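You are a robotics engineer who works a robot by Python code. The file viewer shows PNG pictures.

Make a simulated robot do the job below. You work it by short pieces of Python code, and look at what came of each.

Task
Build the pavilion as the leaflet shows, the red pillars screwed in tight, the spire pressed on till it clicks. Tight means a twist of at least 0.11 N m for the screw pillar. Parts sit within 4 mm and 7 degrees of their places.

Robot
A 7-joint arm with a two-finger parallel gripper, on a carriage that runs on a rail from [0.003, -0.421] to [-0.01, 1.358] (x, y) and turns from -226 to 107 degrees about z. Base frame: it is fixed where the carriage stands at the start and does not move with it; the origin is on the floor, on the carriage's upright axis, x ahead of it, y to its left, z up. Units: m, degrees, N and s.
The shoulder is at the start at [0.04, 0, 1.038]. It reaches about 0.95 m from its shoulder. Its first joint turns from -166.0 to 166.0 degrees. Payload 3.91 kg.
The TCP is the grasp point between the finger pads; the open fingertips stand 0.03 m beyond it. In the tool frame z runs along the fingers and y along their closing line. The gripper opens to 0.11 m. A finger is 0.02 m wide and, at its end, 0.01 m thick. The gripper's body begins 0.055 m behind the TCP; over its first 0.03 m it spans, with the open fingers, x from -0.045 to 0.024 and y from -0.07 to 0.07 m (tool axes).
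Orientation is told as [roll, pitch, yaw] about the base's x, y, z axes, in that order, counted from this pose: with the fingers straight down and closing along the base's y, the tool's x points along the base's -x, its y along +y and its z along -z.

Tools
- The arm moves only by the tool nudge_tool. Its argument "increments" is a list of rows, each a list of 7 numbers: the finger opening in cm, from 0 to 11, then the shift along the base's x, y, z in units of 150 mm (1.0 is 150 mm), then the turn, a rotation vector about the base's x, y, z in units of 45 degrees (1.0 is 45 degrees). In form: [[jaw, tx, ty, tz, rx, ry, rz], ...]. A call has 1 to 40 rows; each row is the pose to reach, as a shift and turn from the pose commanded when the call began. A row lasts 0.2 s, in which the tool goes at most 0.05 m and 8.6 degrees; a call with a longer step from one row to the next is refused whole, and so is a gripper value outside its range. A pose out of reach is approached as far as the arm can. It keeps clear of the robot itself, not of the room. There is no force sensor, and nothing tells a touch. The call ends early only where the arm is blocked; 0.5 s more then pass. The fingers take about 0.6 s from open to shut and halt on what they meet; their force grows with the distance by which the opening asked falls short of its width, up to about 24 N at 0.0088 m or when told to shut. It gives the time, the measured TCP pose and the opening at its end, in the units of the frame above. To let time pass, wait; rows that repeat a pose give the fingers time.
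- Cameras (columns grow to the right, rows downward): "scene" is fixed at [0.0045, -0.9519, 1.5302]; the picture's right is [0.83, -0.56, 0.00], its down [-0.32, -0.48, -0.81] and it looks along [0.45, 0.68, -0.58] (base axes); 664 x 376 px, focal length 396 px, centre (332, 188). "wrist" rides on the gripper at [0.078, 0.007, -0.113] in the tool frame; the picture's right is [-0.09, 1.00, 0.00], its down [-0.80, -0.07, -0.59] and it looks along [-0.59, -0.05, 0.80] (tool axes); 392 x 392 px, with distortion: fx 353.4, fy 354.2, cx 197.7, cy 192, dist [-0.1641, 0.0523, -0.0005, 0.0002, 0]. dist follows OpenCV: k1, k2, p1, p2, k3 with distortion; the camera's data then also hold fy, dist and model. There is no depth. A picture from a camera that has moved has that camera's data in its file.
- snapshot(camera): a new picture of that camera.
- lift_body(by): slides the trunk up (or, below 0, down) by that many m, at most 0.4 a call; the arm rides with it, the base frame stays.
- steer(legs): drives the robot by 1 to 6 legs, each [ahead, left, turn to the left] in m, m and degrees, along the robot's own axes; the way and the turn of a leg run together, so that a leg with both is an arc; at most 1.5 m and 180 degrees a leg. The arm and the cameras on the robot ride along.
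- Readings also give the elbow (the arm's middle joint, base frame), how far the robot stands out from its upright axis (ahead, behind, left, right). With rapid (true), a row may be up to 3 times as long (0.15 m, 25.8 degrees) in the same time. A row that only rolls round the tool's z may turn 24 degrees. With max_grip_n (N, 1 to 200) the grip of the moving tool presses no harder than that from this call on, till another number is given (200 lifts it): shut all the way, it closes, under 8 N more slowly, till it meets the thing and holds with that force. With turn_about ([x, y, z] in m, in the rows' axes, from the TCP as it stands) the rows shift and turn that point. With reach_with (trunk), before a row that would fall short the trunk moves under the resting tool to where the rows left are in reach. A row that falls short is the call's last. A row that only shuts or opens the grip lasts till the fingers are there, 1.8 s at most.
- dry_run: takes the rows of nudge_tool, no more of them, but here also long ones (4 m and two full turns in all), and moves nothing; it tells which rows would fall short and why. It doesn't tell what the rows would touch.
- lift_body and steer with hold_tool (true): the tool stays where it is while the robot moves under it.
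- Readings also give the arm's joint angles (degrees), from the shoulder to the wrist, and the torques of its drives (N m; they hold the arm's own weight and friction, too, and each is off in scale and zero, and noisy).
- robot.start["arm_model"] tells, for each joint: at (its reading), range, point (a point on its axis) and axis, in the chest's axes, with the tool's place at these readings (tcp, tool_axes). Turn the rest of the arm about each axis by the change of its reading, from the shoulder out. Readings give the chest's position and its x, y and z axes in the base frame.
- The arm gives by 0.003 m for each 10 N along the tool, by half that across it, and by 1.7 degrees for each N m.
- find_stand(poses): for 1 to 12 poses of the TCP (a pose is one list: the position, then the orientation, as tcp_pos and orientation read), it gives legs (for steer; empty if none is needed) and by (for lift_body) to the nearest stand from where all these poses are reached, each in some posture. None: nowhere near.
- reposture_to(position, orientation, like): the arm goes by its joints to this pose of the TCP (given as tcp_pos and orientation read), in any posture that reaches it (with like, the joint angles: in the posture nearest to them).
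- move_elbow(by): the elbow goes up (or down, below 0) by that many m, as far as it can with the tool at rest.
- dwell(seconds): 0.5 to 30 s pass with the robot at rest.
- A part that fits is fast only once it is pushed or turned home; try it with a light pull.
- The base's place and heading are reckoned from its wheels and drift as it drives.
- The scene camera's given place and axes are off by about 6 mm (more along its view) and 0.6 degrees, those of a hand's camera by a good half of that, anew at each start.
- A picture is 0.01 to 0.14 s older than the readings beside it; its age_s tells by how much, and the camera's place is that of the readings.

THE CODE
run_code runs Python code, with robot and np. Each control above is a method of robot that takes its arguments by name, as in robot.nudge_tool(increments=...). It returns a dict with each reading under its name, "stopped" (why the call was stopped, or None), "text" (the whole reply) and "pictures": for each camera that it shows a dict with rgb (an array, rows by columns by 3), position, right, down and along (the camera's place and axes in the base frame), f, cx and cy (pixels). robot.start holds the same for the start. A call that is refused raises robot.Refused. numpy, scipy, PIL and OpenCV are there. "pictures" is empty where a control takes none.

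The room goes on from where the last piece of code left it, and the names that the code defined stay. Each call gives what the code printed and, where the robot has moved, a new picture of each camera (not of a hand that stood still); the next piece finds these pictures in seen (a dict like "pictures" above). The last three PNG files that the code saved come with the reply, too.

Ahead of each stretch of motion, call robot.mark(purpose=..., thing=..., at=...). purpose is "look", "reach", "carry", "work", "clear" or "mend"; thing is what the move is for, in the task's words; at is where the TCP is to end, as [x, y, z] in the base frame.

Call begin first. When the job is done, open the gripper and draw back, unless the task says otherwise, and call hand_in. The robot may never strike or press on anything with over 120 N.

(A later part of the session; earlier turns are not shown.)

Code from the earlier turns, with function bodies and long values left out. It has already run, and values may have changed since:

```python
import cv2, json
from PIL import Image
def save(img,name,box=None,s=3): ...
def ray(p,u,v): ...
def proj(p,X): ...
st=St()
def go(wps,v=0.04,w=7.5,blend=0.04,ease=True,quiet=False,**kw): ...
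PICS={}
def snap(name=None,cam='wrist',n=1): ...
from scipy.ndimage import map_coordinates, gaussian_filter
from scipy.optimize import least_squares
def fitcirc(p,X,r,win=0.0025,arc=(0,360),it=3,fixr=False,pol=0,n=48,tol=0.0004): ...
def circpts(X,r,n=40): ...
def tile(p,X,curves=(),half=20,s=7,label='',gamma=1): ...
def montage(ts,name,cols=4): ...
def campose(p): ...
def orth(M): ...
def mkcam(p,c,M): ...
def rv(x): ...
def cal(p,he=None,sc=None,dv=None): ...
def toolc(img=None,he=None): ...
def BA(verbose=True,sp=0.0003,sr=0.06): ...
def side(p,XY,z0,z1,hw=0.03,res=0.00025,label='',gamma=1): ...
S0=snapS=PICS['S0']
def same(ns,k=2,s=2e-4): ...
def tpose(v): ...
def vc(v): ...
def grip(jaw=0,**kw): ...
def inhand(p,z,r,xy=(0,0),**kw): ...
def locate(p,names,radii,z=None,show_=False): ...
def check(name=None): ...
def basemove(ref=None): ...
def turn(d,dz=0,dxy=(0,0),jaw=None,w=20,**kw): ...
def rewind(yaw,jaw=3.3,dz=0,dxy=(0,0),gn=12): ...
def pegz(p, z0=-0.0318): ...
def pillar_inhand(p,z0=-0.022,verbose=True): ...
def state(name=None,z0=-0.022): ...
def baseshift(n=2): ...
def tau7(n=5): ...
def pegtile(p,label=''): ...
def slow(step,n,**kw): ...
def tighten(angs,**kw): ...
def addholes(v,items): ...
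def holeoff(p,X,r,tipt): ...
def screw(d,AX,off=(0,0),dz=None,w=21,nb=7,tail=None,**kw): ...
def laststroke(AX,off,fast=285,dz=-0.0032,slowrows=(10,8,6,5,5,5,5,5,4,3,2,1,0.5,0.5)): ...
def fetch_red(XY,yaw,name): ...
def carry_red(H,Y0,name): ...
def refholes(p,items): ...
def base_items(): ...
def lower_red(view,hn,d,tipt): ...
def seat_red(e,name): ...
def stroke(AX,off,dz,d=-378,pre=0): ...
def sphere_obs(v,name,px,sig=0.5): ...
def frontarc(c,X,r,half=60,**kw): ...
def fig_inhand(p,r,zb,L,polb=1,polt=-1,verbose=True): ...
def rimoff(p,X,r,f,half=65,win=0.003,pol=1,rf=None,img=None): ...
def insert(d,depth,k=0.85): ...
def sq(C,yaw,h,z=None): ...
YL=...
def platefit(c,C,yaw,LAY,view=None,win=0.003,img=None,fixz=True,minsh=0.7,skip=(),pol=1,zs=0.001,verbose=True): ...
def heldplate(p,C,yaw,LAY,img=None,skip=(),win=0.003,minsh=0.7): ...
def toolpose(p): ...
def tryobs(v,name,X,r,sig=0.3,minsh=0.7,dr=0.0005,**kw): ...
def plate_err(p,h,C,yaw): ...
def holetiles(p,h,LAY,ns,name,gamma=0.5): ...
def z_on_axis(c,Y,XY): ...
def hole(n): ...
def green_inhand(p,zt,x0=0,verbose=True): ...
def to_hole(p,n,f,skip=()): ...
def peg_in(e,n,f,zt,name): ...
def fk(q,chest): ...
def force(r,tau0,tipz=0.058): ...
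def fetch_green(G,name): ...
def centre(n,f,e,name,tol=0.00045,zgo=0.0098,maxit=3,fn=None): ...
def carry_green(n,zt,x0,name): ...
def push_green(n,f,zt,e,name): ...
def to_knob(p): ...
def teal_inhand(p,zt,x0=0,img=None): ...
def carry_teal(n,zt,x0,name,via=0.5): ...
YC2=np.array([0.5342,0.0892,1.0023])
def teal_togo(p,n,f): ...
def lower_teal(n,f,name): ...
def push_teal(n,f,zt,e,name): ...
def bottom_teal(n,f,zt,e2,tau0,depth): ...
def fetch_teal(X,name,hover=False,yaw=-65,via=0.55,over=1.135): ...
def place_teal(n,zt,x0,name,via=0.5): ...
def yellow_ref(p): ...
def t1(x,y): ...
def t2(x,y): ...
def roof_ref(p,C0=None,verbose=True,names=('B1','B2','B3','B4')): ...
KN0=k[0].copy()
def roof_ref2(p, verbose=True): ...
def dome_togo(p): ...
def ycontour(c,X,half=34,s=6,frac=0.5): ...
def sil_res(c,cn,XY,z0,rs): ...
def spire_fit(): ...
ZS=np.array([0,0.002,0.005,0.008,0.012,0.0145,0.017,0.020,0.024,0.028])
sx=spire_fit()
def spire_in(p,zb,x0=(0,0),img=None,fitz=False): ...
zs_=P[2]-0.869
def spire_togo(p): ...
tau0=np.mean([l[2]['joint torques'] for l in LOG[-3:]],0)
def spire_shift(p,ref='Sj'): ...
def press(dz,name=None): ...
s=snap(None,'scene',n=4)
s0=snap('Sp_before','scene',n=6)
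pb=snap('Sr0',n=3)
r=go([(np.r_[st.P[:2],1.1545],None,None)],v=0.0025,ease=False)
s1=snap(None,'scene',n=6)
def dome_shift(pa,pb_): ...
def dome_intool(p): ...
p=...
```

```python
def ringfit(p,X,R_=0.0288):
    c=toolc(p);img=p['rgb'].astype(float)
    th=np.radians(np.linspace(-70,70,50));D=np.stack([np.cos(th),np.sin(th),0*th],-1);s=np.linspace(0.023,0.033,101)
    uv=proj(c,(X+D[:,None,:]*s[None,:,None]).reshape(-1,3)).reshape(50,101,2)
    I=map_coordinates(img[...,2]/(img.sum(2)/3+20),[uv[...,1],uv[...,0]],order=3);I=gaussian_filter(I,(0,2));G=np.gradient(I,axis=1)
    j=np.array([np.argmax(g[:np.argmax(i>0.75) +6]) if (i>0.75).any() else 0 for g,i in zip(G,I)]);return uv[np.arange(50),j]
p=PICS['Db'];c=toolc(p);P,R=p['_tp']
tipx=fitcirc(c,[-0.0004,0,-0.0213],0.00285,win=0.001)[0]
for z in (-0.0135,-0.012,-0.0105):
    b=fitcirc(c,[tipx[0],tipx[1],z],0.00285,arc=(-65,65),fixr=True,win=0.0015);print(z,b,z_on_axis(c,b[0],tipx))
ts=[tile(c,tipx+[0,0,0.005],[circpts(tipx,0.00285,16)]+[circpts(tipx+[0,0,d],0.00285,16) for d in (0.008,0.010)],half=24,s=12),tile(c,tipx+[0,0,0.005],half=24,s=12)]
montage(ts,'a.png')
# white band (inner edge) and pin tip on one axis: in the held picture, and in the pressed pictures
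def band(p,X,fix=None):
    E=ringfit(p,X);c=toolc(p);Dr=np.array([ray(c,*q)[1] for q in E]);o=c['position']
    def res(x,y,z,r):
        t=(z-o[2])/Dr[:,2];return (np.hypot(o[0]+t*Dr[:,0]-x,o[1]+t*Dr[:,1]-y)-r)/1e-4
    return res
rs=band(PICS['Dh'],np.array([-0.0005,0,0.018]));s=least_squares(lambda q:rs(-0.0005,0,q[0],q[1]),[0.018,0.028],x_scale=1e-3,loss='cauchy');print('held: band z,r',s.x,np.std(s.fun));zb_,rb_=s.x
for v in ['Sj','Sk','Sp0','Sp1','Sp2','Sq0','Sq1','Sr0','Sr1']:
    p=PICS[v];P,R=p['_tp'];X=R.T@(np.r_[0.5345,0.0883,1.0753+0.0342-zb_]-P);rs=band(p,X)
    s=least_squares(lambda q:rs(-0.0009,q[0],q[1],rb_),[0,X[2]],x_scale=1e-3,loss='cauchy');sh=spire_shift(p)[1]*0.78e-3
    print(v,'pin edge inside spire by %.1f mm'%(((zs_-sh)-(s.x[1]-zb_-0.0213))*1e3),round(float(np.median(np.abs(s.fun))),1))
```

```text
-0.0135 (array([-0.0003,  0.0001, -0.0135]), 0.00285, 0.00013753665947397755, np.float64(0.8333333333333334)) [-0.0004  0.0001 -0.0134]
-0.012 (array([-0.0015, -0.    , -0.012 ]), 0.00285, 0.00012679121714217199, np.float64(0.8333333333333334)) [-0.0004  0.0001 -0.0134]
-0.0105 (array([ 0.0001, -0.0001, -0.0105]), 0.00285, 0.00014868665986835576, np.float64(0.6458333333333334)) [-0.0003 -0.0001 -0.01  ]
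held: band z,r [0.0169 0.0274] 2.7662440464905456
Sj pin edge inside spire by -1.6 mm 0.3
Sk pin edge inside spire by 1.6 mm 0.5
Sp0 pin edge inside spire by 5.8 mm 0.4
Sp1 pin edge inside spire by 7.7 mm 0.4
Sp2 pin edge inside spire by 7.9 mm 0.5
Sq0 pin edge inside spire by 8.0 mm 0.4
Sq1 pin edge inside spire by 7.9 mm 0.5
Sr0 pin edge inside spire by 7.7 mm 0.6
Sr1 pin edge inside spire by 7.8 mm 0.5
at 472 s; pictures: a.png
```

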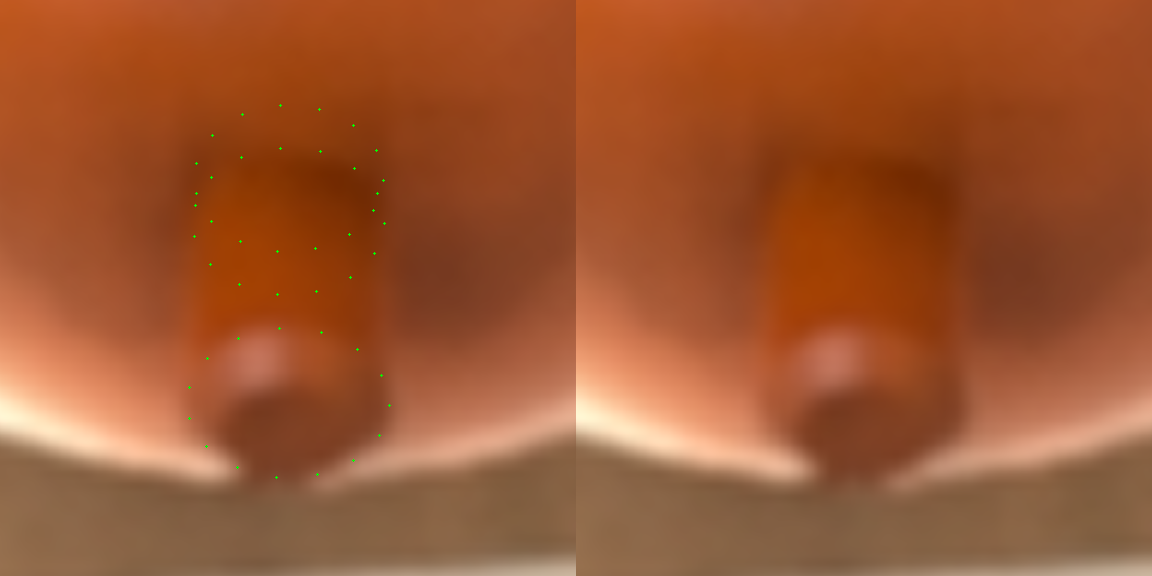

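```python
r=go([(np.r_[st.P[:2],1.1492],None,None)],v=0.0025,ease=False);print(force(r,tau0,0.032)[0])
robot.mark(purpose='clear',thing='yellow spire',at=[0.44,0.10,1.24])
grip(4.0,quiet=True,max_grip_n=200)
pr=snap('Srel',n=3)
go([(st.P+[0,0,0.07],None,7),([0.46,0.105,1.245],None,11)],blend=0.035)
p=snap('END',n=5);s=snap('SEND','scene',n=8)
save(p['rgb'],'a.png',(40,0,360,280),4);save(s['rgb'],'b.png',(238,50,342,172),9)
```

```text
t 472.4 tcp [0.5332, 0.0893, 1.1502] [-0.1, 0.2, -21.1] gap 0.0167 stop None err mm [-0.4  0.8  1. ]
   q [-49.0, 32.4, -27.4, 78.1, 15.1, 73.2, 41.8] tau [-0.27, -15.97, -1.19, -6.49, 0.25, -0.18, 0.16] chest [0.0012, -0.211, 1.1232]
[-0.1646 -0.6797  5.2986]
t 474.5 tcp [0.4582, 0.1048, 1.2439] [0.3, 0.1, -21.0] gap 0.1098 stop None err mm [-1.8 -0.2 -1.1]
   q [-56.7, 20.8, -27.0, 79.9, 9.6, 81.3, 50.7] tau [0.27, -15.43, -0.55, -8.76, 0.25, 0.01, 0.03] chest [0.0015, -0.2108, 1.1231]
at 475 s; pictures: scene, wrist, a.png, b.png
```

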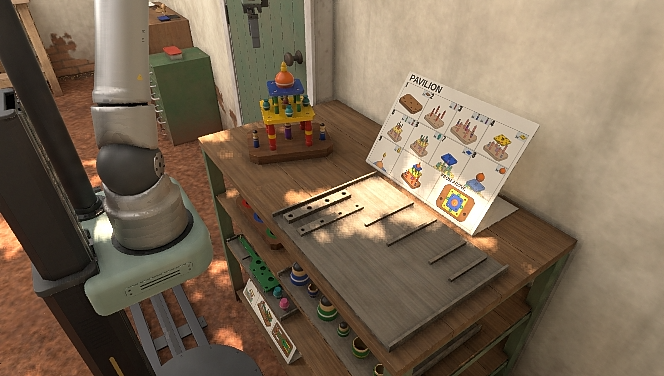

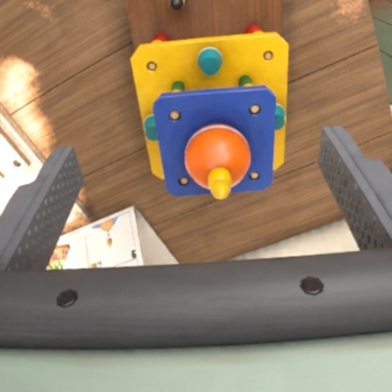

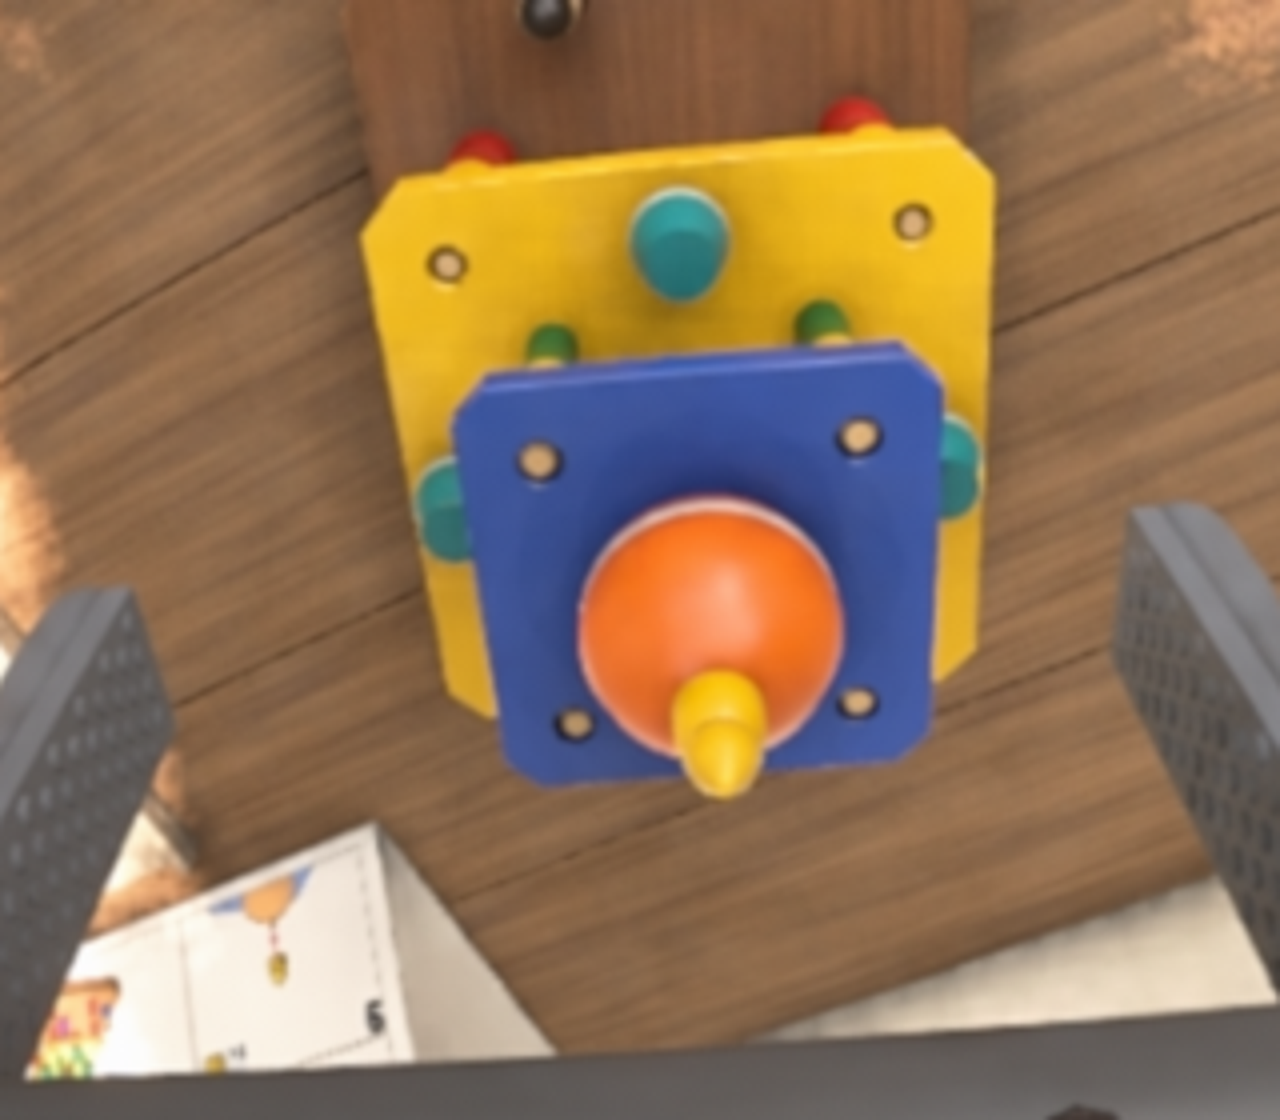

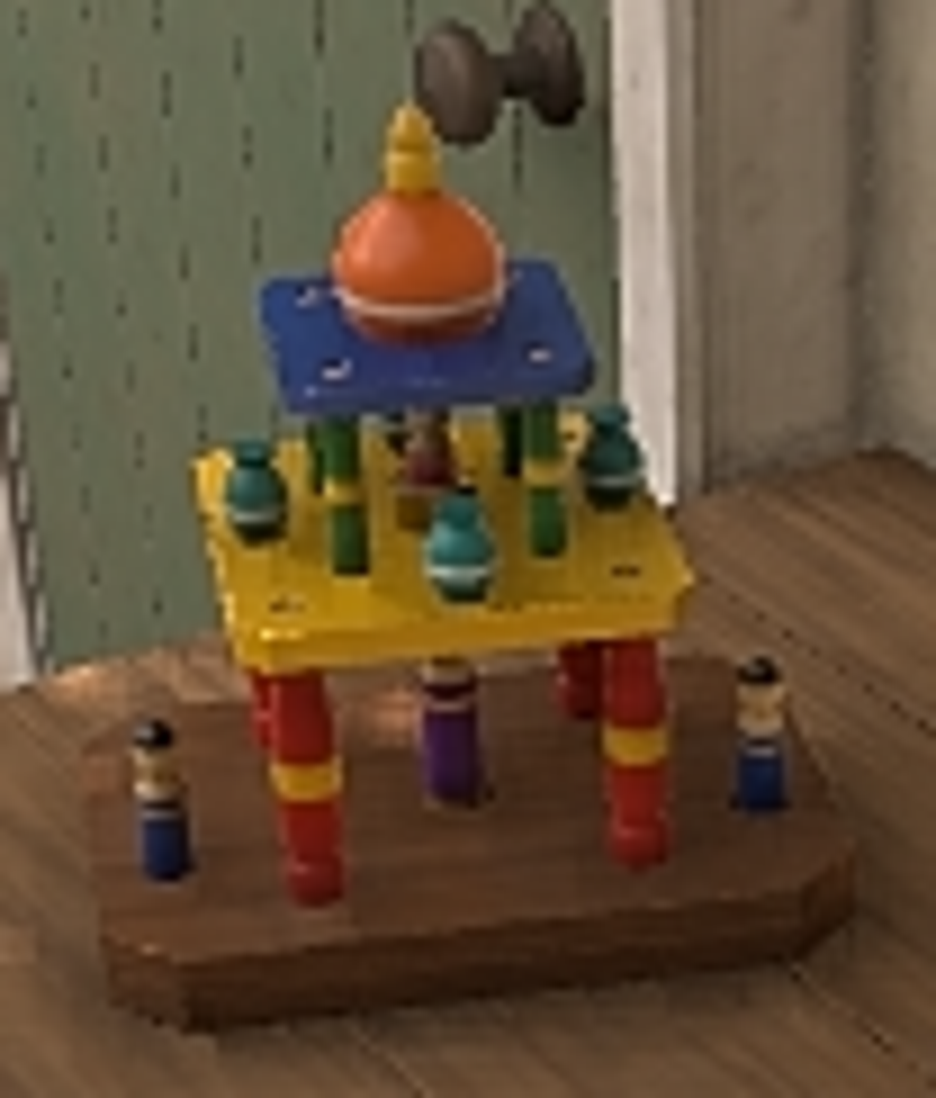

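```python
p=PICS['END'];c=cal(p)
C,y=platefit(c,YC2,-20.8,YL,zs=0.0005,skip=[n for n in YL if n not in('Yc1','Yc2')])
d=roof_ref2(p);print('roof vs floor mm',np.round(((KN0+d)-C)[:2]*1e3,1))
a=fitcirc(c,hole('Yt1')+[0,0,0.033],0.00845,win=0.002);print('near lantern',np.round((a[0]-hole('Yt1')-(C-YC2))[:2]*1e3,1),a[3])
ts=[tile(c,np.r_[C[:2],1.11],[circpts(np.r_[C[:2],1.1233+z],r,20) for z,r in zip(ZS[::2],sx[2:12][::2])]+[circpts(np.r_[C[:2],1.092],0.0285)],half=55,s=6)]
montage(ts,'a.png')
Image.fromarray(np.vstack([S0['rgb'][40:376,180:600],PICS['SEND']['rgb'][40:376,180:600]]).repeat(2,0).repeat(2,1)).save('b.png')
```

```text
plate [0.5346 0.0895 1.0023] yaw -20.57 ['Yc1', 'Yc2'] rms px 0.01
    shift [0.  0.6 0. ] 0.92
    shift [0.2 0.4 0. ] 0.95
roof vs floor mm [ 0.5 -1. ]
near lantern [-0.  -0.6] 0.7083333333333334
at 475 s; pictures: a.png, b.png
```

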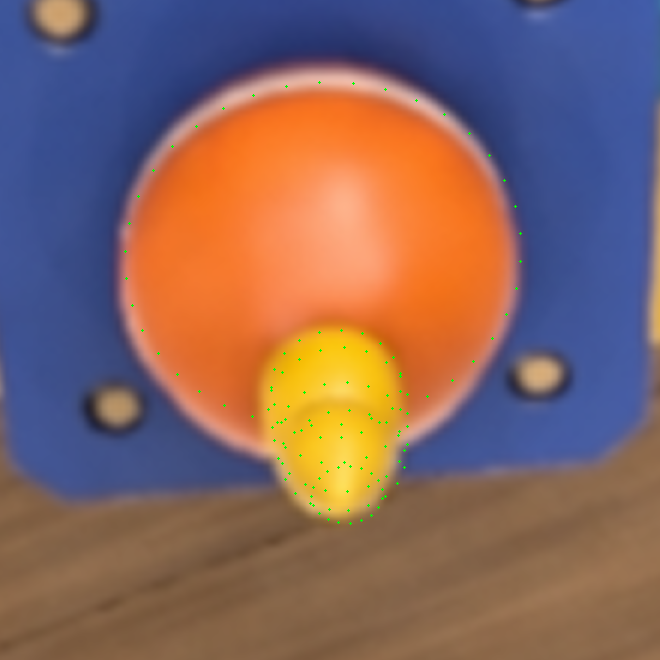

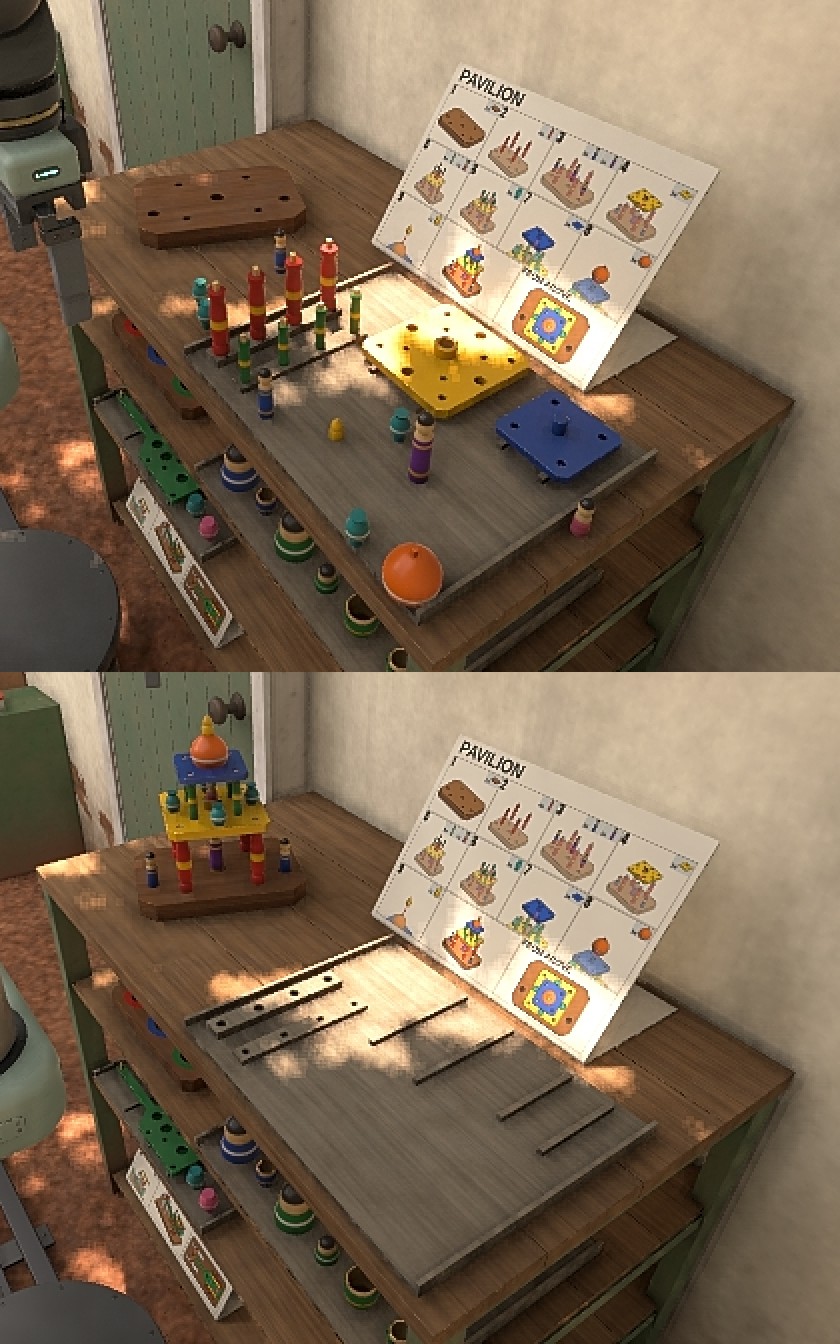

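Request:
hand_in()

```text
Handed in.
```

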